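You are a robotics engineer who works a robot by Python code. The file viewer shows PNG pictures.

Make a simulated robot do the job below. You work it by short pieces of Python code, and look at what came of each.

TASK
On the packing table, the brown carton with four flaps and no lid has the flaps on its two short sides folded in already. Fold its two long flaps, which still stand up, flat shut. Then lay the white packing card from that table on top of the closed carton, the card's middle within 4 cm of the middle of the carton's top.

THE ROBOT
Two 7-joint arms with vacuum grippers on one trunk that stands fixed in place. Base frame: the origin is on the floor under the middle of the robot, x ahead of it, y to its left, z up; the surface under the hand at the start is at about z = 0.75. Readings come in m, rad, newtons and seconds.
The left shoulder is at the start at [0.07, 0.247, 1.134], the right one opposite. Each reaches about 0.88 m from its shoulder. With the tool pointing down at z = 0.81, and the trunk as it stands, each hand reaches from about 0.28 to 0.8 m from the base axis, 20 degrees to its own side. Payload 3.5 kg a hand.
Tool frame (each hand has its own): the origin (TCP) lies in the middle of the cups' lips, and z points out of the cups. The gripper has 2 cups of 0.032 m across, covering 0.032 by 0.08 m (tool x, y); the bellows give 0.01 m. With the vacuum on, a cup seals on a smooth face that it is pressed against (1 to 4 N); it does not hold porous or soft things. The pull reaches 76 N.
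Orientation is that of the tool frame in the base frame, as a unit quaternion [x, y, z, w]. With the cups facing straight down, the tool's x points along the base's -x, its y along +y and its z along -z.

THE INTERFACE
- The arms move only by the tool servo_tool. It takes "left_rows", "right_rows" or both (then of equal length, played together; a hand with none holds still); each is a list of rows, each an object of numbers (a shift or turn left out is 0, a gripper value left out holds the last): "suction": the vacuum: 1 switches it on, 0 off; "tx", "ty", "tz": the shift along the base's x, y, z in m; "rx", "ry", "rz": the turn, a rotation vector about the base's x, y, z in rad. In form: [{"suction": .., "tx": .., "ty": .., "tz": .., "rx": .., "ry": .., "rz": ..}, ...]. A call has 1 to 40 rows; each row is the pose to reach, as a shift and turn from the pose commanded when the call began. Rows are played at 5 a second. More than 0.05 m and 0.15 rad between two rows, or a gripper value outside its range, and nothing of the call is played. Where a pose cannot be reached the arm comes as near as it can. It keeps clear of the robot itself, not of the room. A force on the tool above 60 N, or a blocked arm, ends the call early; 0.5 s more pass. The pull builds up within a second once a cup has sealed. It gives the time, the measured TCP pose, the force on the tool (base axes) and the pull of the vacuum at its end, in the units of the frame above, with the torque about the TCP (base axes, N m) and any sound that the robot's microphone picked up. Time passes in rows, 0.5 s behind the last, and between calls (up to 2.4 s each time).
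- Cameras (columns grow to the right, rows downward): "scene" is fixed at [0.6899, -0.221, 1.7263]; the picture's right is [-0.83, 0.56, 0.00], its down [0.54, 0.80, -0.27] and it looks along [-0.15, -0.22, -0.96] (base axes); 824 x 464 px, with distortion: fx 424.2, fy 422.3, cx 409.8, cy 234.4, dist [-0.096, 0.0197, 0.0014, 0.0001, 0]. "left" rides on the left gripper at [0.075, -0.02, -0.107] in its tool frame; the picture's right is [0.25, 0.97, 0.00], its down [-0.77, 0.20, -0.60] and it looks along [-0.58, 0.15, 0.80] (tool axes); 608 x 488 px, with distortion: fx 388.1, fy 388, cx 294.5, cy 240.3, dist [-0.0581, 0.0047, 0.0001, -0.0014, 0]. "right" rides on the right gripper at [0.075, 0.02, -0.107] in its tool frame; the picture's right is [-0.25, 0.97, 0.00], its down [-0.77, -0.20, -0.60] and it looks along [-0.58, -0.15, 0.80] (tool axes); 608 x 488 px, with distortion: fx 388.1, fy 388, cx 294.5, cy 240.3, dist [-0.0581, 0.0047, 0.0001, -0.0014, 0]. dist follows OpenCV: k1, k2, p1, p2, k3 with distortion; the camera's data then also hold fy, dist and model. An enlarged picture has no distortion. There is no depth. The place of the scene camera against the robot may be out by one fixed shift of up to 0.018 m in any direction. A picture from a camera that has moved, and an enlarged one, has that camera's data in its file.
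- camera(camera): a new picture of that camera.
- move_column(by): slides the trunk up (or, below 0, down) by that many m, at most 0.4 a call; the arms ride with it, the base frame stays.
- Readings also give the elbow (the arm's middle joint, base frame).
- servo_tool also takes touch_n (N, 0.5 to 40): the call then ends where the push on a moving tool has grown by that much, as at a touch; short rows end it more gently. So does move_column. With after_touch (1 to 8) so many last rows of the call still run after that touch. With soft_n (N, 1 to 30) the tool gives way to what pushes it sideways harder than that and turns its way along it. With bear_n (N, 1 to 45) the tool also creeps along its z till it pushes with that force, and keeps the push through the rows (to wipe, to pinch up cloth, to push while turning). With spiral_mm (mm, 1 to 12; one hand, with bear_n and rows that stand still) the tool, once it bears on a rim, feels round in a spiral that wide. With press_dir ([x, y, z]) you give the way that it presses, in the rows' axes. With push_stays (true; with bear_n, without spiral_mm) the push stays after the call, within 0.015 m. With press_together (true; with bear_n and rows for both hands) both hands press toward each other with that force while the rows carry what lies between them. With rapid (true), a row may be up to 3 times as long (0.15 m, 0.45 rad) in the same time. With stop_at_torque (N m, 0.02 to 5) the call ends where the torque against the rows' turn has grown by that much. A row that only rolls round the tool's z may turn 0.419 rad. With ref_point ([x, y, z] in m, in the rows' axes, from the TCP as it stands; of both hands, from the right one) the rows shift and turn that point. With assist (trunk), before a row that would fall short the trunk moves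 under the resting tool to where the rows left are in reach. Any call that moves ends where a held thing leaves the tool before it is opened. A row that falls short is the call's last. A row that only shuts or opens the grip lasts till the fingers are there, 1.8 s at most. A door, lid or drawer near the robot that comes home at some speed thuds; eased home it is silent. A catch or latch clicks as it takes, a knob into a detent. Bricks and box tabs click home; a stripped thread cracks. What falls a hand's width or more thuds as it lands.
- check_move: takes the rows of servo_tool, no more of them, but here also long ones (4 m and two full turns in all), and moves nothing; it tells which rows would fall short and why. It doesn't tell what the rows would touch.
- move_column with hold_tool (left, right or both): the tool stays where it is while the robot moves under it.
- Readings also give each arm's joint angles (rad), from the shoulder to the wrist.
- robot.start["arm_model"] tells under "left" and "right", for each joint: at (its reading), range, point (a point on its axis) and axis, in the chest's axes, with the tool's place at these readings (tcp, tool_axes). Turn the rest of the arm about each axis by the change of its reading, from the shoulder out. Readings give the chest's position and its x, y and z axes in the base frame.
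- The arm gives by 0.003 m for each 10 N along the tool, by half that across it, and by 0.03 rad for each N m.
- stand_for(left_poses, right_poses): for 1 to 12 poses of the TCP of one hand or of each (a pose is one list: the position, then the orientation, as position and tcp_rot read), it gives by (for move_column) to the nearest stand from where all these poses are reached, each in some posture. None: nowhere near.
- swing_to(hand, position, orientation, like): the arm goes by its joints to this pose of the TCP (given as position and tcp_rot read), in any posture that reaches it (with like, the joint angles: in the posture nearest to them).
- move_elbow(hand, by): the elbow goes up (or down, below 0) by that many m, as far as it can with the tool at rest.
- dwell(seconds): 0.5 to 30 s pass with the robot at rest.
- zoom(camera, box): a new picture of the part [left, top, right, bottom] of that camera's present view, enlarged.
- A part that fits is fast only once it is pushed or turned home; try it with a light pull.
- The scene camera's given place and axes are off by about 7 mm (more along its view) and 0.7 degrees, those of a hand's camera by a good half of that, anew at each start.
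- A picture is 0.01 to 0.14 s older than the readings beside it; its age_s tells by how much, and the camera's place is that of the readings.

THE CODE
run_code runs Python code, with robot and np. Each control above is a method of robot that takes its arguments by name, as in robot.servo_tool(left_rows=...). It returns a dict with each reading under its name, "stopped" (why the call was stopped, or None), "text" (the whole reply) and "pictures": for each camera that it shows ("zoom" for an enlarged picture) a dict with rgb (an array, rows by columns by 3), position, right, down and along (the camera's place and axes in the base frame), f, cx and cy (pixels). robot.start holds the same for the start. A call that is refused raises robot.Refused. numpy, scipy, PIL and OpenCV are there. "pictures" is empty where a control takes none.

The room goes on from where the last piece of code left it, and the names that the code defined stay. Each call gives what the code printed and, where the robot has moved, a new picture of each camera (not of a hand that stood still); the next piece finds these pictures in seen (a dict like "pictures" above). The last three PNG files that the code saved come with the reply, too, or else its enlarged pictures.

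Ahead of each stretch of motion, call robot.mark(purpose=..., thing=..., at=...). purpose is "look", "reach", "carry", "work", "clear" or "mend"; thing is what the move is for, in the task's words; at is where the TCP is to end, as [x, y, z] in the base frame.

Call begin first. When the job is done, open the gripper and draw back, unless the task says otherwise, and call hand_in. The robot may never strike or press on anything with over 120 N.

Request:
begin()

```text
The code runs in /workdir/runs/start0.
time: 0.0
left_position: [0.5277, -0.0419, 1.1627]
left_tcp_rot: [0.0, 1.0, 0.0, -0.001]
left_ft_force: [-0.5, 0.3, 0.3]
left_moment: [0.02, -0.01, 0.02]
left_pull: 0.1
left_joint angles: [2.543, -0.234, 0.805, 1.215, 0.904, -1.216, -0.077]
left_elbow: [0.2805, 0.142, 1.4026]
right_position: [0.3485, -0.4922, 1.1297]
right_tcp_rot: [0.0, 1.0, -0.001, 0.0]
right_ft_force: [-0.3, 0.3, 0.0]
right_moment: [-0.02, -0.01, 0.03]
right_pull: 0.1
right_joint angles: [2.925, -0.016, -0.892, 2.039, -0.312, -0.956, -0.621]
right_elbow: [0.1652, -0.2669, 1.4748]
trunk travel left (down, up): [-0.63, 0.21]
chest position: [0.0005, 0.0005, 1.1342]
chest axes: [[1.0, 0.0002, -0.0001], [-0.0002, 1.0, 0.0002], [0.0001, -0.0002, 1.0]]
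at 0 s; pictures: scene, right, left
```

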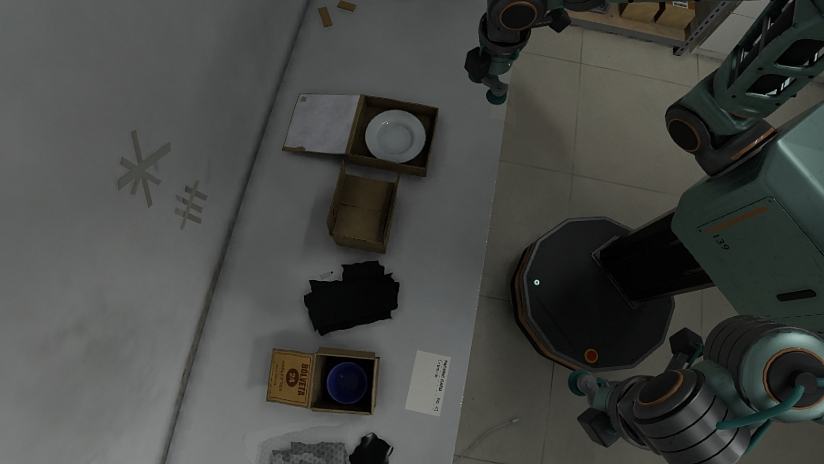

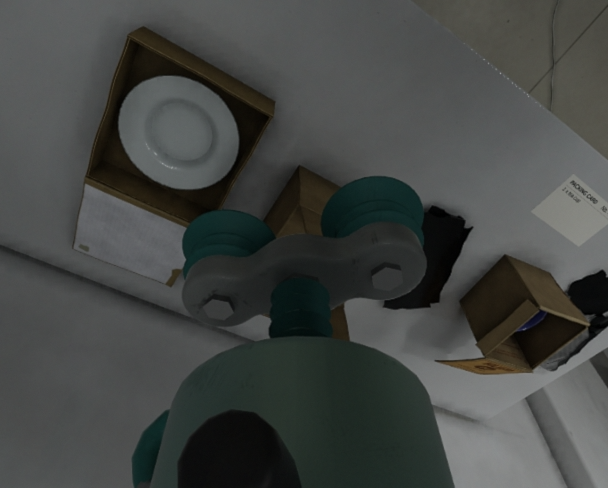

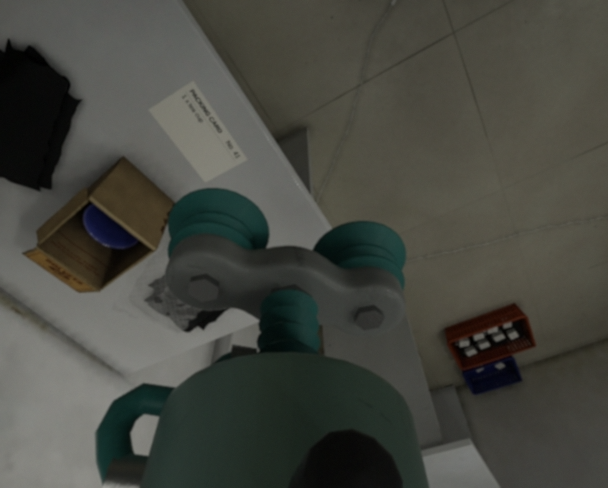

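```python
print(robot.start.keys())
for k,v in robot.start['pictures'].items():
    print(k,{a:(b if a!='rgb' else b.shape) for a,b in v.items()})
print(robot.start['arm_model'])
z1=robot.zoom(camera='scene',box=[300,140,430,270])
print(z1['text'])
print({a:(b if a!='rgb' else b.shape) for a,b in z1['pictures']['zoom'].items()})
z2=robot.zoom(camera='scene',box=[240,320,470,440])
z3=robot.zoom(camera='right',box=[230,140,400,360])
```

```text
dict_keys(['stopped', 'text', 'time', 'left_position', 'left_tcp_rot', 'left_ft_force', 'left_moment', 'left_pull', 'left_joint angles', 'left_elbow', 'right_position', 'right_tcp_rot', 'right_ft_force', 'right_moment', 'right_pull', 'right_joint angles', 'right_elbow', 'trunk travel left (down, up)', 'chest position', 'chest axes', 'pictures', 'arm_model'])
scene {'position': array([ 0.6899, -0.221 ,  1.7263]), 'right': array([-0.8252,  0.5648,  0.    ]), 'down': array([ 0.5445,  0.7955, -0.2659]), 'along': array([-0.1502, -0.2194, -0.964 ]), 'f': 424.2, 'cx': 409.8, 'cy': 234.4, 'fy': 422.3, 'dist': array([-0.096 ,  0.0197,  0.0014,  0.0001,  0.    ]), 'model': 'radial', 'age_s': 0.029, 'rgb': (464, 824, 3)}
right {'position': array([ 0.2741, -0.4717,  1.2373]), 'right': array([0.2522, 0.9677, 0.0011]), 'down': array([ 0.7709, -0.2016,  0.6042]), 'along': array([ 0.5849, -0.1516, -0.7968]), 'f': 388.1, 'cx': 294.5, 'cy': 240.3, 'fy': 388.0, 'dist': array([-0.0581,  0.0047,  0.0001, -0.0014,  0.    ]), 'model': 'radial', 'age_s': 0.037, 'rgb': (488, 608, 3)}
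left {'position': array([ 0.4528, -0.0593,  1.27  ]), 'right': array([-2.537e-01,  9.673e-01,  1.000e-04]), 'down': array([0.7709, 0.2021, 0.604 ]), 'along': array([ 0.5842,  0.1533, -0.797 ]), 'f': 388.1, 'cx': 294.5, 'cy': 240.3, 'fy': 388.0, 'dist': array([-0.0581,  0.0047,  0.0001, -0.0014,  0.    ]), 'model': 'radial', 'age_s': 0.033, 'rgb': (488, 608, 3)}
{'left': {'at': [2.54382, -0.23457, 0.80477, 1.21423, 0.90356, -1.21649, -0.07767], 'range': [[-1.15192, 2.96706], [-0.40143, 2.56563], [-2.56563, 2.56563], [0.03491, 2.51327], [-1.46608, 1.46608], [-2.00713, 2.00713], [-3.00197, 3.00197]], 'point': [[0.0699, 0.1744, 0.0001], [0.0699, 0.2469, 0.0], [0.1285, 0.222, 0.0862], [0.2803, 0.1421, 0.2708], [0.4548, -0.046, 0.245], [0.5275, -0.0403, 0.2181], [0.5275, -0.0403, 0.1631]], 'axis': [[0.0, -1.0, 0.0002], [-0.8266, 0.0001, 0.5628], [-0.5473, 0.2323, -0.804], [0.6864, 0.6742, -0.2725], [0.3458, 0.027, 0.9379], [0.0778, -0.997, 0.0], [0.0, 0.0, 1.0]], 'slides': [False, False, False, False, False, False, False], 'tcp': [0.5275, -0.0403, 0.0281], 'tool_axes': [[-1.0, -0.0002, 0.0], [-0.0002, 1.0, 0.0], [0.0, 0.0, -1.0]]}, 'right': {'at': [2.9257, -0.01641, -0.89134, 2.03767, -0.31172, -0.95644, -0.62134], 'range': [[-1.15192, 2.96706], [-0.40143, 2.56563], [-2.56563, 2.56563], [0.03491, 2.51327], [-1.46608, 1.46608], [-2.00713, 2.00713], [-3.00197, 3.00197]], 'point': [[0.0699, -0.174, 0.0001], [0.0699, -0.2465, 0.0001], [0.0928, -0.2447, 0.1048], [0.1655, -0.2648, 0.3452], [0.2964, -0.455, 0.2302], [0.348, -0.4919, 0.1854], [0.348, -0.4919, 0.1304]], 'axis': [[0.0, -1.0, 0.0002], [0.9768, 0.0, -0.2141], [0.2141, 0.0166, 0.9767], [0.7577, 0.6282, -0.1767], [-0.4687, 0.3353, -0.8173], [-0.5819, -0.8132, 0.0], [0.0002, -0.0002, -1.0]], 'slides': [False, False, False, False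, False, False, False], 'tcp': [0.348, -0.492, -0.0046], 'tool_axes': [[-1.0, -0.0002, -0.0002], [-0.0002, 1.0, -0.0002], [0.0002, -0.0002, -1.0]]}}
3.48 times; it has an f, cx and cy of its own
{'position': array([ 0.6899, -0.221 ,  1.7263]), 'right': array([-0.8252,  0.5648,  0.    ]), 'down': array([ 0.5445,  0.7955, -0.2659]), 'along': array([-0.1502, -0.2194, -0.964 ]), 'f': 1477.9, 'cx': 570.2, 'cy': 334.6, 'age_s': 0.029, 'rgb': (460, 824, 3)}
at 0 s; pictures: 002_zoom.png, 003_zoom.png, 004_zoom.png
```

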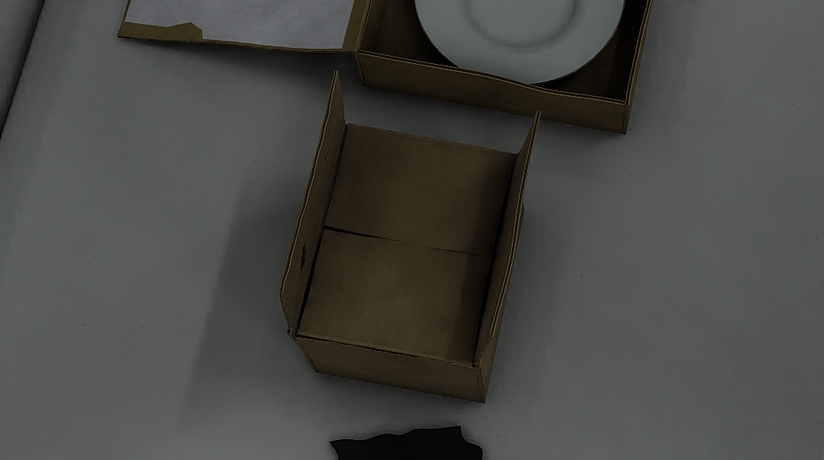

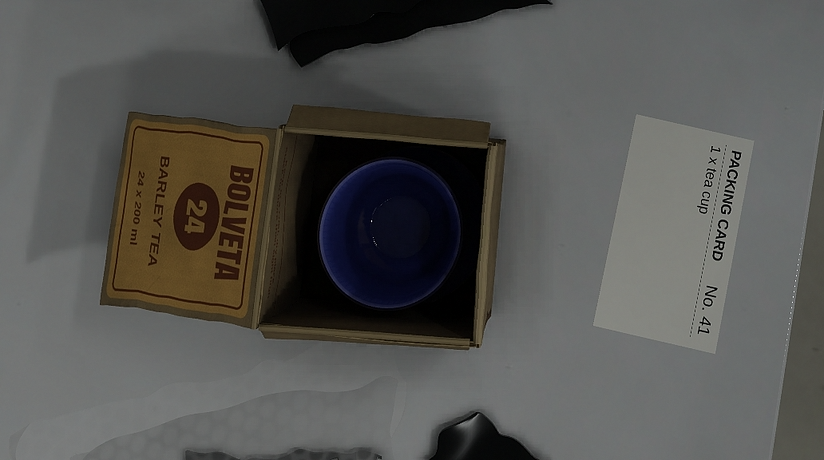

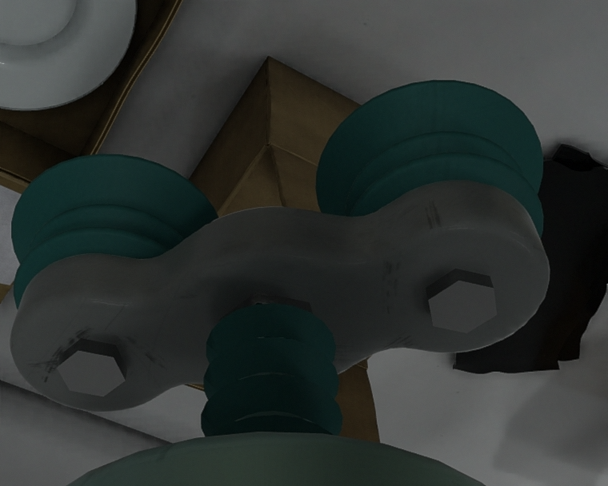

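```python
import cv2
from PIL import Image
def ray(p,u,v):
    if 'dist' in p and p.get('dist') is not None:
        K=np.array([[p['f'],0,p['cx']],[0,p.get('fy',p['f']),p['cy']],[0,0,1]])
        x,y=cv2.undistortPoints(np.array([[[u,v]]],float),K,np.array(p['dist']))[0,0]
    else:
        x,y=(u-p['cx'])/p['f'],(v-p['cy'])/p['f']
    d=x*np.array(p['right'])+y*np.array(p['down'])+np.array(p['along'])
    return np.array(p['position']),d/np.linalg.norm(d)
def atz(p,u,v,z):
    o,d=ray(p,u,v); return o+d*(z-o[2])/d[2]
def tri(*obs):
    A=np.zeros((3,3));b=np.zeros(3);rs=[]
    for p,u,v in obs:
        o,d=ray(p,u,v);M=np.eye(3)-np.outer(d,d);A+=M;b+=M@o;rs.append((o,M))
    x=np.linalg.solve(A,b)
    return x,[round(float(np.linalg.norm(M@(x-o))),4) for o,M in rs]
def proj(p,X):
    d=np.array(X)-p['position'];x,y,z=d@p['right'],d@p['down'],d@p['along']
    x/=z;y/=z
    if p.get('dist') is not None:
        k1,k2,p1,p2,k3=p['dist'];r2=x*x+y*y;s=1+k1*r2+k2*r2*r2+k3*r2**3
        x,y=x*s+2*p1*x*y+p2*(r2+2*x*x),y*s+p1*(r2+2*y*y)+2*p2*x*y
    return np.array([p['f']*x+p['cx'],p.get('fy',p['f'])*y+p['cy']])
def save(p,name,g=0.6,scale=1):
    im=(255*(p['rgb']/255.)**g).astype(np.uint8)
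    if scale!=1: im=cv2.resize(im,None,fx=scale,fy=scale,interpolation=cv2.INTER_CUBIC)
    Image.fromarray(im).save(name)
np.set_printoptions(precision=4,suppress=True)
S0=robot.start['pictures']
Zs=robot.zoom(camera='scene',box=[310,150,420,260])['pictures']['zoom']
save(Zs,'a.png',scale=2)
Zr=robot.zoom(camera='right',box=[440,150,608,400])['pictures']['zoom']
save(Zr,'b.png',scale=2)
Zl=robot.zoom(camera='left',box=[10,60,270,300])['pictures']['zoom']
save(Zl,'c.png',scale=2)
```

```text
at 0 s; pictures: a.png, b.png, c.png
```

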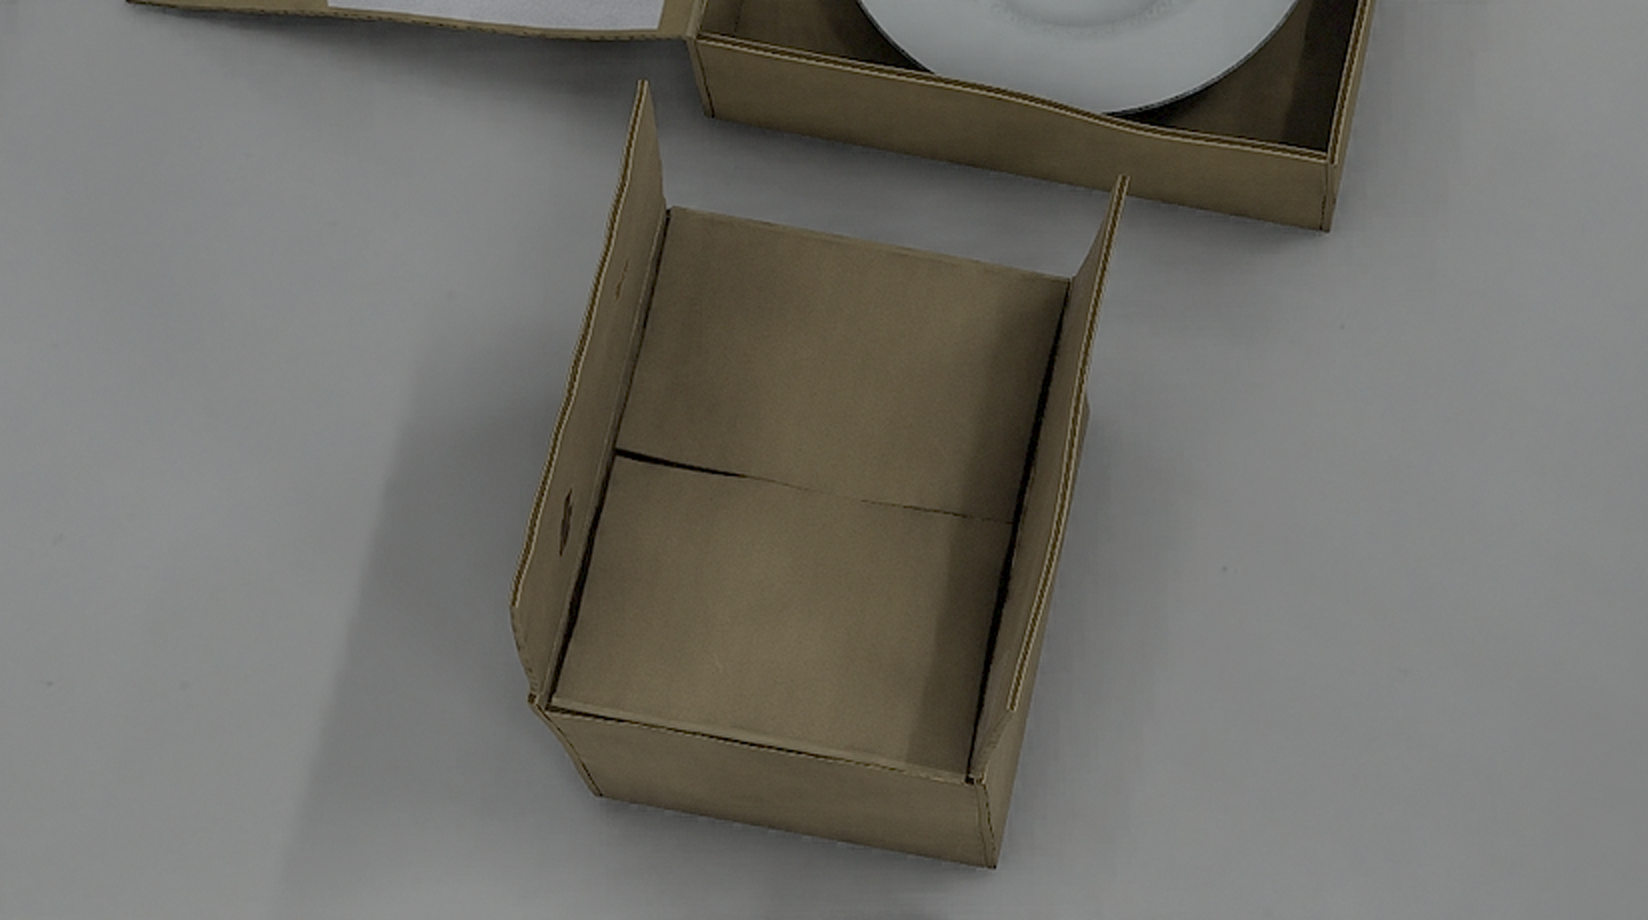

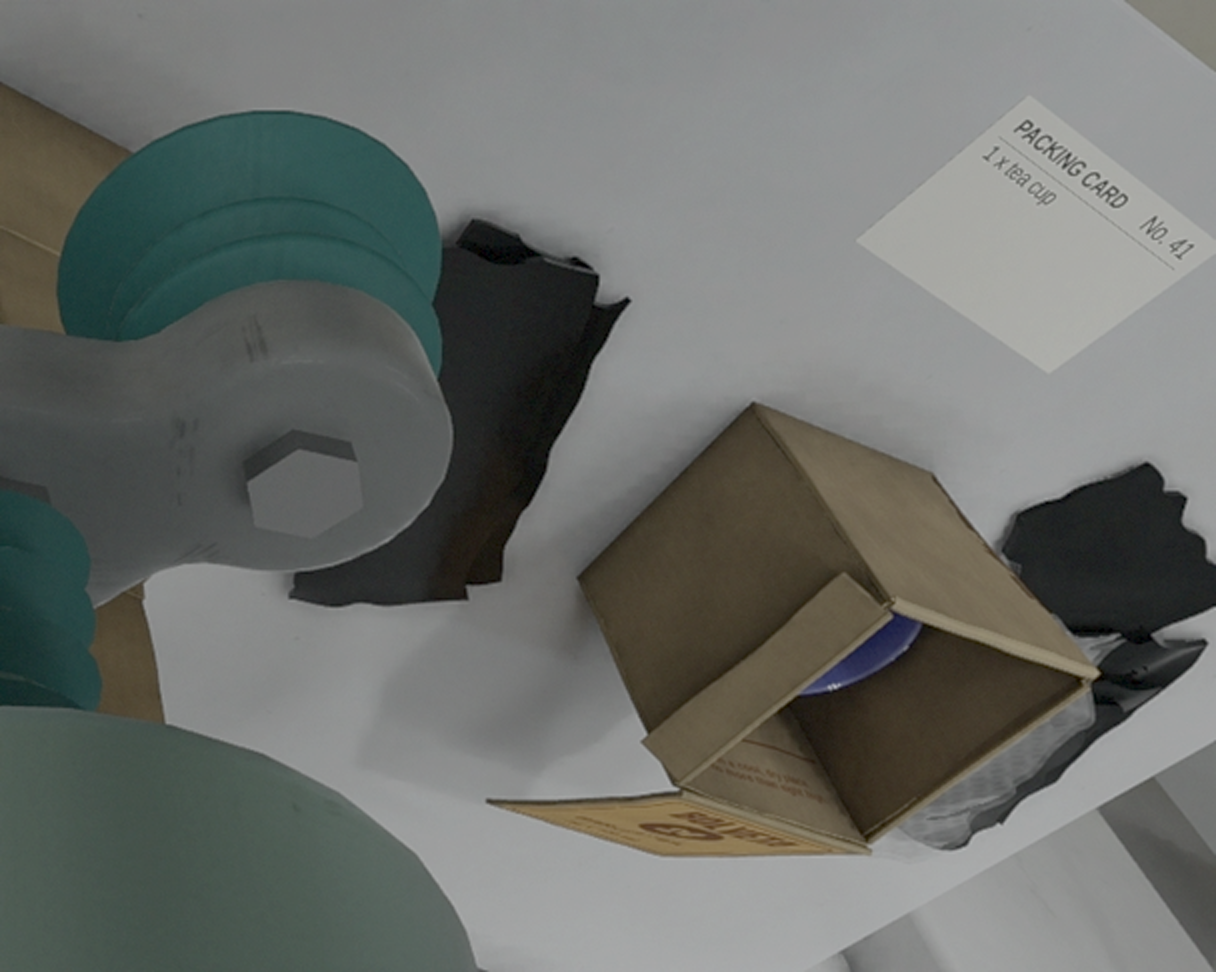

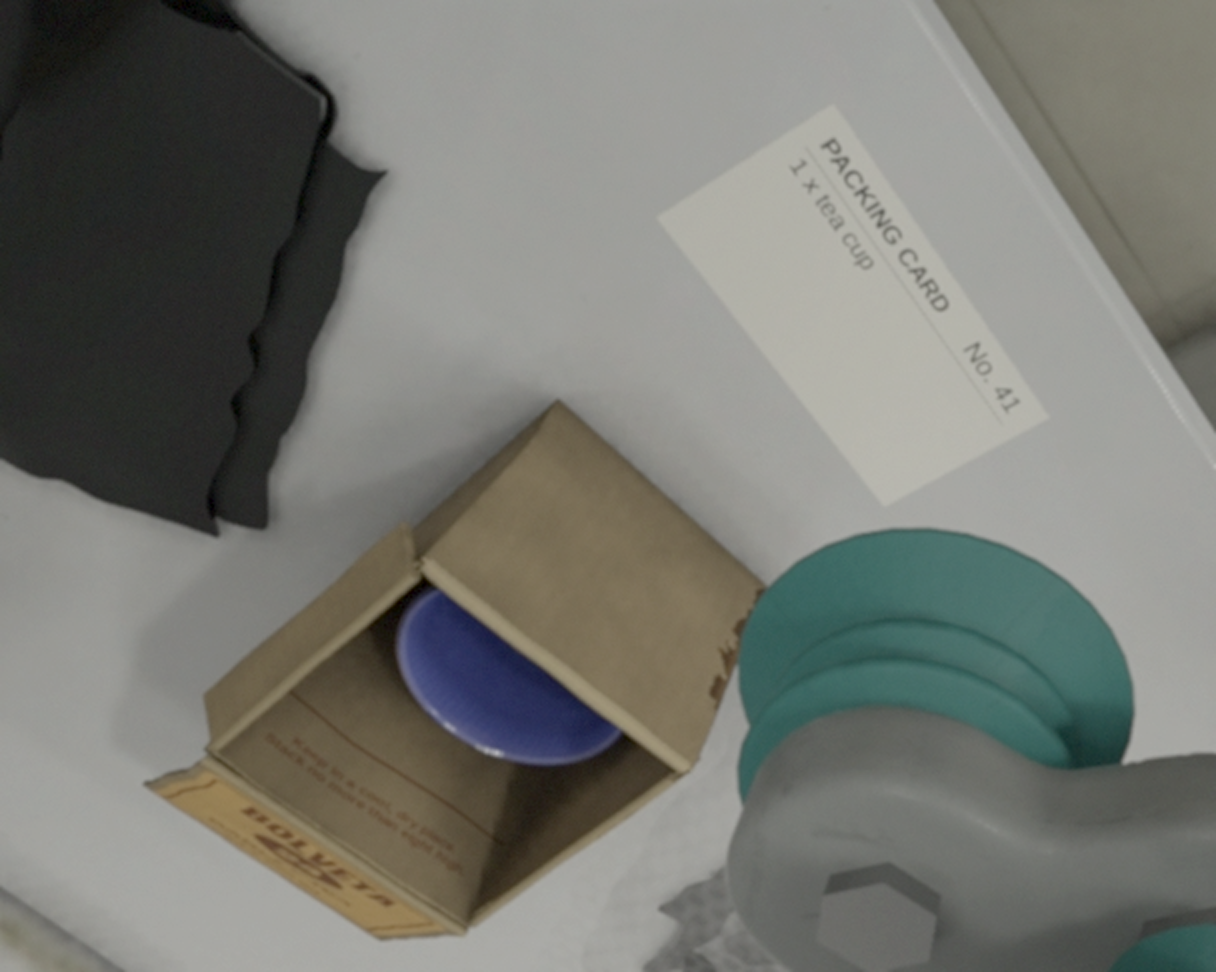

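```python
Z2=z2['pictures']['zoom'];Z3=z3['pictures']['zoom']
h=lambda u,v:((u+.5)/2-.5,(v+.5)/2-.5)
# card corners: A (near 'PACKING' top), B (far edge near cup text), C, D (No.41)
sc={'A':(753,141),'B':(637,114.5),'C':(593.5,325),'D':(715,353.5)}
rc={'A':h(1030,95),'B':h(856,240),'C':h(1049,373)}
lc={'A':h(833,104),'B':h(657,217),'C':h(885,506),'D':h(1049,417)}
for k in sc:
    obs=[(Z2,*sc[k]),(Zl,*lc[k])]
    if k in rc: obs.append((Zr,*rc[k])); print(k,'hands',tri(*obs[1:]))
    print(k,tri(*obs),[atz(o[0],o[1],o[2],.75) for o in obs])
# tea box bottom corner
print('tea', tri((Zr,*h(756,402)),(Zl,*h(559,400))), tri((Zr,*h(893,603)),(Zl,*h(424,565))))
# carton
print('bottom near-left', atz(Zs,*h(996,868),.75), 'bottom far-left',atz(Zs,*h(598,796),.75), 'bottom near-right', atz(Z3,268,56,.75), atz(Zs,*h(1090,405),.75))
print('top near-right', tri((Z3,268,144),(Zs,*h(1074,279))))
for z in (0.83,0.84,0.85,0.86,0.87):
    print(z,[atz(Zs,*h(*q),z) for q in [(982,781),(532,702),(668,208),(1074,279)]], atz(Z3,268,144,z))
for z in (0.90,0.91,0.92,0.93,0.94):
    print(z,[atz(Zs,*h(*q),z) for q in [(1012,710),(513,605),(642,81),(1124,177)]])
```

```text
A hands (array([ 0.613 , -0.1503,  0.7576]), [0.0011, 0.0011])
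A (array([ 0.6187, -0.1517,  0.7509]), [0.0072, 0.0024, 0.0062]) [array([ 0.624 , -0.1564,  0.75  ]), array([ 0.6165, -0.1522,  0.75  ]), array([ 0.6171, -0.145 ,  0.75  ])]
B hands (array([ 0.6655, -0.2047,  0.7562]), [0.001, 0.001])
B (array([ 0.6713, -0.2067,  0.75  ]), [0.0066, 0.002, 0.0059]) [array([ 0.6758, -0.2116,  0.75  ]), array([ 0.6691, -0.207 ,  0.75  ]), array([ 0.6693, -0.2011,  0.75  ])]
C hands (array([ 0.7572, -0.1172,  0.7561]), [0.0004, 0.0004])
C (array([ 0.7647, -0.1183,  0.749 ]), [0.007, 0.0025, 0.006]) [array([ 0.7692, -0.1236,  0.75  ]), array([ 0.7612, -0.118 ,  0.75  ]), array([ 0.7628, -0.1127,  0.75  ])]
D (array([ 0.7176, -0.0642,  0.7304]), [0.0007, 0.0007]) [array([ 0.7168, -0.068 ,  0.75  ]), array([ 0.7082, -0.0633,  0.75  ])]
tea (array([ 0.7428, -0.2372,  0.7564]), [0.001, 0.001]) (array([ 0.7441, -0.2374,  0.8717]), [0.0007, 0.0007])
bottom near-left [ 0.6124 -0.4365  0.75  ] bottom far-left [ 0.6951 -0.5187  0.75  ] bottom near-right [ 0.5073 -0.5255  0.75  ] [ 0.5118 -0.538   0.75  ]
top near-right (array([ 0.5122, -0.5325,  0.8491]), [0.0055, 0.0055])
0.83 [array([ 0.6088, -0.4405,  0.83  ]), array([ 0.6956, -0.5262,  0.83  ]), array([ 0.5904, -0.626 ,  0.83  ]), array([ 0.5094, -0.545 ,  0.83  ])] [ 0.5215 -0.53    0.83  ]
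0.84 [array([ 0.6097, -0.4381,  0.84  ]), array([ 0.6955, -0.5228,  0.84  ]), array([ 0.5915, -0.6215,  0.84  ]), array([ 0.5114, -0.5414,  0.84  ])] [ 0.5154 -0.5286  0.84  ]
0.85 [array([ 0.6106, -0.4356,  0.85  ]), array([ 0.6954, -0.5193,  0.85  ]), array([ 0.5926, -0.6169,  0.85  ]), array([ 0.5135, -0.5378,  0.85  ])] [ 0.5094 -0.5271  0.85  ]
0.86 [array([ 0.6115, -0.4332,  0.86  ]), array([ 0.6954, -0.5159,  0.86  ]), array([ 0.5937, -0.6124,  0.86  ]), array([ 0.5155, -0.5342,  0.86  ])] [ 0.5033 -0.5257  0.86  ]
0.87 [array([ 0.6124, -0.4307,  0.87  ]), array([ 0.6953, -0.5125,  0.87  ]), array([ 0.5948, -0.6079,  0.87  ]), array([ 0.5175, -0.5306,  0.87  ])] [ 0.4972 -0.5243  0.87  ]
0.9 [array([ 0.5992, -0.4342,  0.9   ]), array([ 0.686 , -0.5262,  0.9   ]), array([ 0.5849, -0.6281,  0.9   ]), array([ 0.4974, -0.5358,  0.9   ])]
0.91 [array([ 0.6003, -0.4316,  0.91  ]), array([ 0.686 , -0.5225,  0.91  ]), array([ 0.5861, -0.6232,  0.91  ]), array([ 0.4997, -0.532 ,  0.91  ])]
0.92 [array([ 0.6014, -0.429 ,  0.92  ]), array([ 0.6861, -0.5188,  0.92  ]), array([ 0.5874, -0.6182,  0.92  ]), array([ 0.502 , -0.5281,  0.92  ])]
0.93 [array([ 0.6025, -0.4265,  0.93  ]), array([ 0.6861, -0.5151,  0.93  ]), array([ 0.5887, -0.6133,  0.93  ]), array([ 0.5044, -0.5243,  0.93  ])]
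0.94 [array([ 0.6036, -0.4239,  0.94  ]), array([ 0.6862, -0.5114,  0.94  ]), array([ 0.59  , -0.6084,  0.94  ]), array([ 0.5067, -0.5205,  0.94  ])]
at 0 s; pictures: none, as the robot has not moved
```

```python
from scipy.spatial.transform import Rotation as Rot
def overlay(p,pts,name,g=0.6,scale=2,lines=()):
    im=(255*(p['rgb']/255.)**g).astype(np.uint8)
    im=cv2.resize(im,None,fx=scale,fy=scale,interpolation=cv2.INTER_CUBIC)
    P=lambda X:tuple(int(round(c)) for c in (proj(p,X)+.5)*scale-.5)
    for X in pts: cv2.circle(im,P(X),1,(255,0,0),-1)
    for a,b in lines: cv2.line(im,P(a),P(b),(255,255,0),1)
    Image.fromarray(im).save(name)
def cups(pos,q):
    R=Rot.from_quat(q).as_matrix()
    return [np.array(pos)+R@np.array([.016*np.cos(t),s*.024+.016*np.sin(t),0]) for s in(-1,1) for t in np.linspace(0,6.28,40)]
st=robot.start
cr=cups(st['right_position'],st['right_tcp_rot']);cl=cups(st['left_position'],st['left_tcp_rot'])
Zcr=robot.zoom(camera='scene',box=[440,20,550,120])['pictures']['zoom']
Zcl=robot.zoom(camera='scene',box=[550,350,680,450])['pictures']['zoom']
overlay(Zcr,cr,'a.png');overlay(Zcl,cl,'b.png');overlay(Z3,cr,'c.png')
print('wall',atz(S0['scene'],245,180,.75),atz(S0['scene'],195,350,.75),'edge',atz(S0['scene'],497,180,.75),atz(S0['scene'],462,400,.75))
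print('plate box', tri((S0['scene'],438,108),(S0['right'],130,37)),tri((S0['scene'],427,169),(S0['right'],273,116)),tri((S0['scene'],283,149),(S0['right'],172,287)),tri((S0['scene'],300,94),(S0['right'],73,248)))
```

```text
wall [ 0.7995 -0.7957  0.75  ] [ 1.0981 -0.4937  0.75  ] edge [ 0.2787 -0.4371  0.75  ] [ 0.6565 -0.068   0.75  ]
plate box (array([ 0.299 , -0.661 ,  0.7929]), [0.0054, 0.0054]) (array([ 0.4188, -0.5384,  0.7978]), [0.0046, 0.0046]) (array([ 0.6777, -0.8047,  0.7524]), [0.0079, 0.0079]) (array([ 0.56  , -0.9301,  0.7444]), [0.0062, 0.0062])
at 0 s; pictures: a.png, b.png, c.png
```

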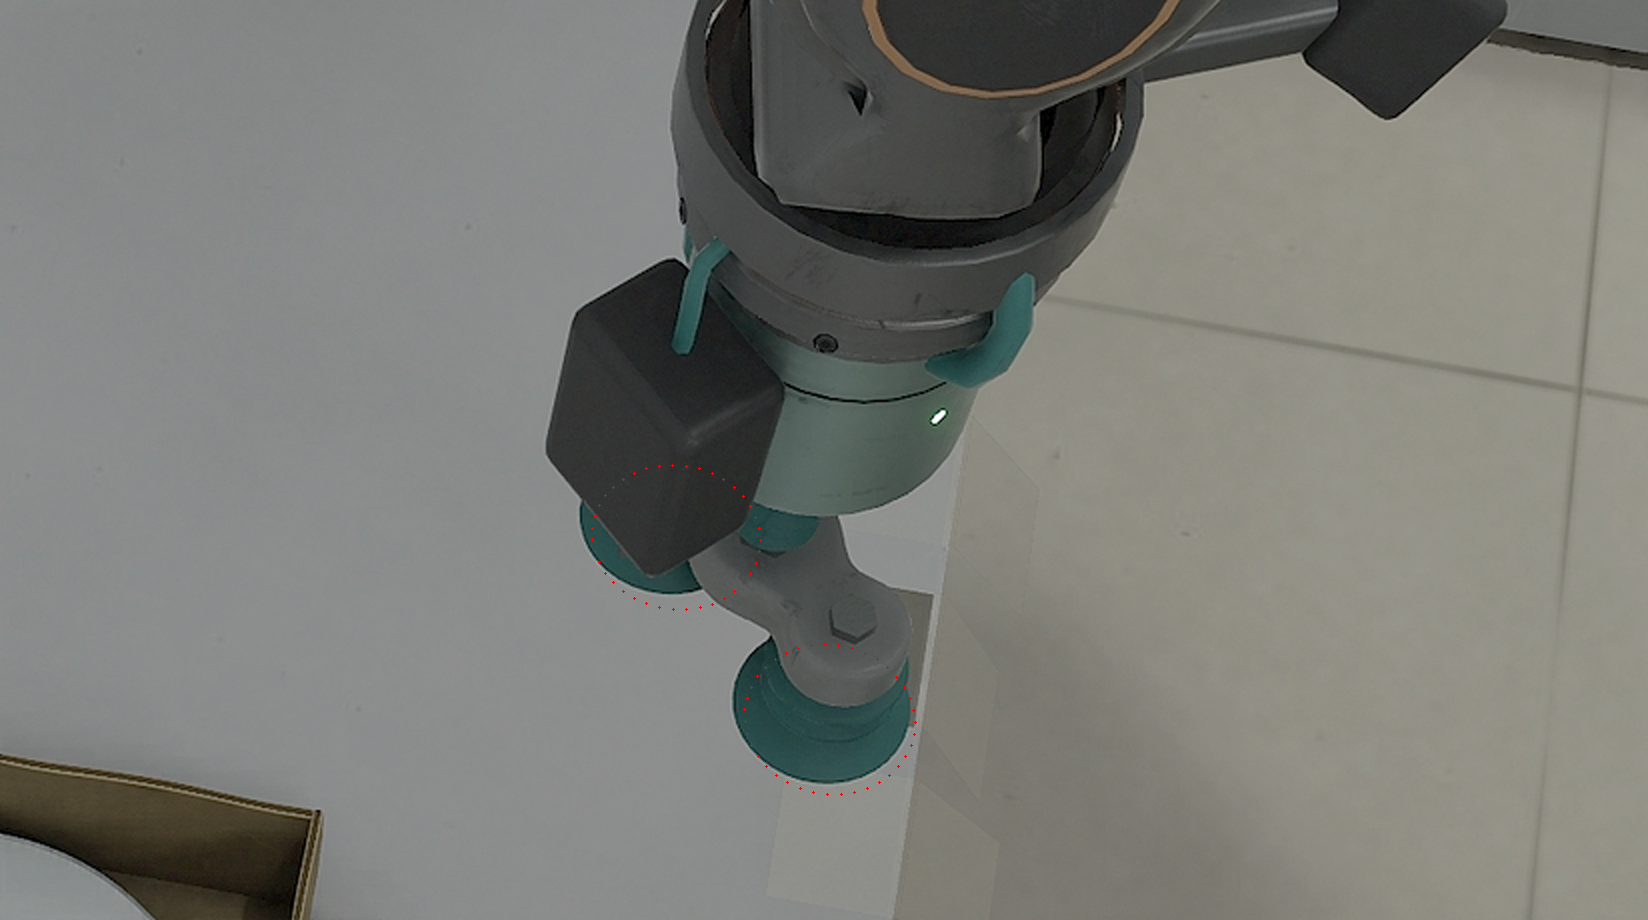

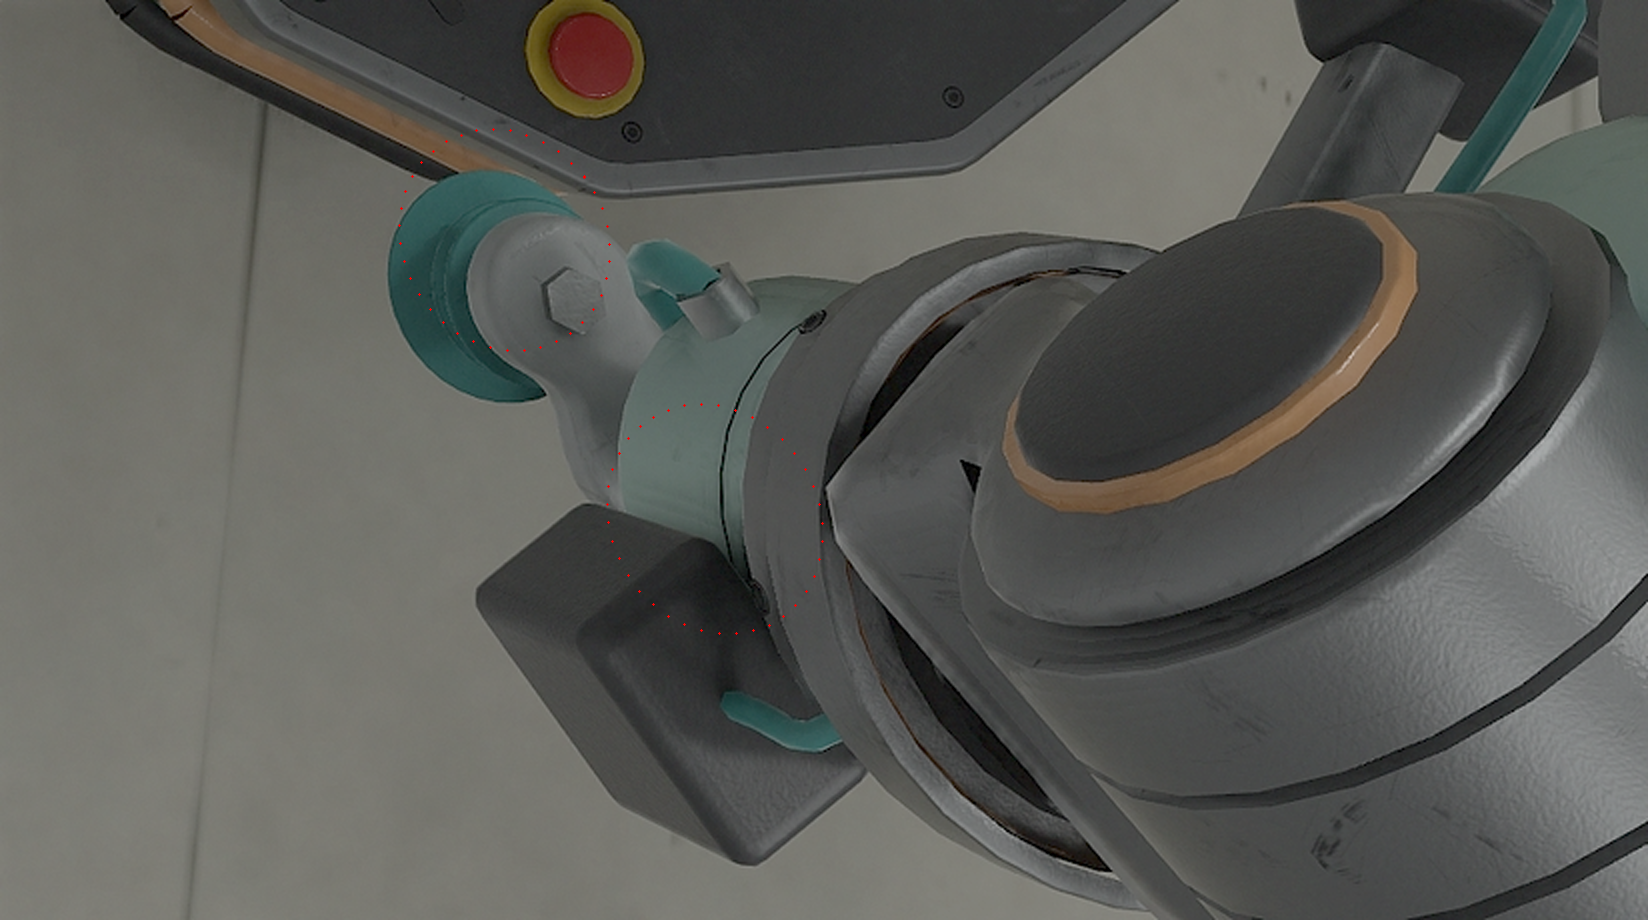

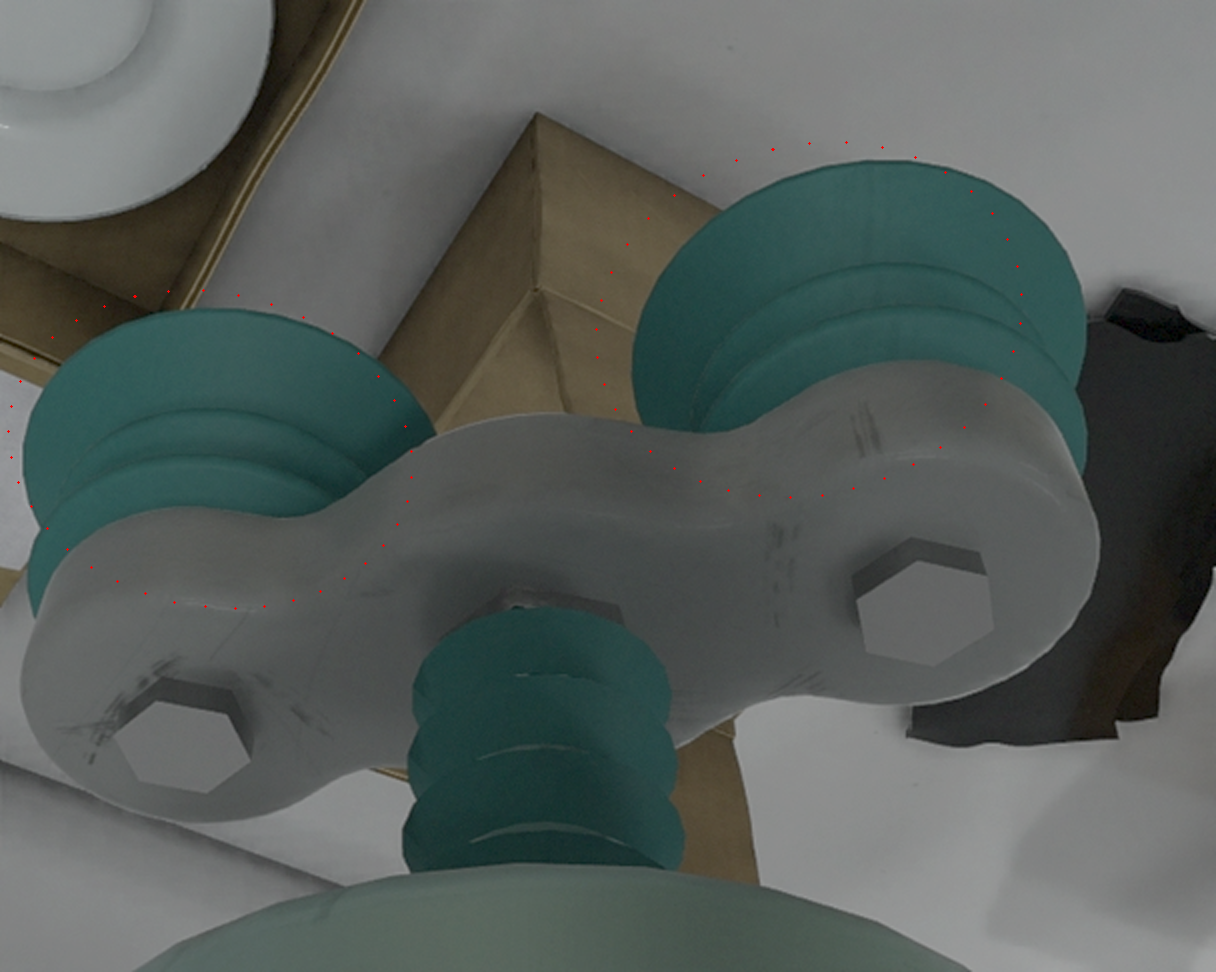

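```python
Zps=robot.zoom(camera='scene',box=[270,80,450,185])['pictures']['zoom'];save(Zps,'a.png',scale=2)
Zpr=robot.zoom(camera='right',box=[50,15,320,300])['pictures']['zoom'];save(Zpr,'b.png',scale=2)
Zlc=robot.zoom(camera='left',box=[155,160,420,360])['pictures']['zoom'];overlay(Zlc,cl,'c.png')
```

```text
at 0 s; pictures: a.png, b.png, c.png
```

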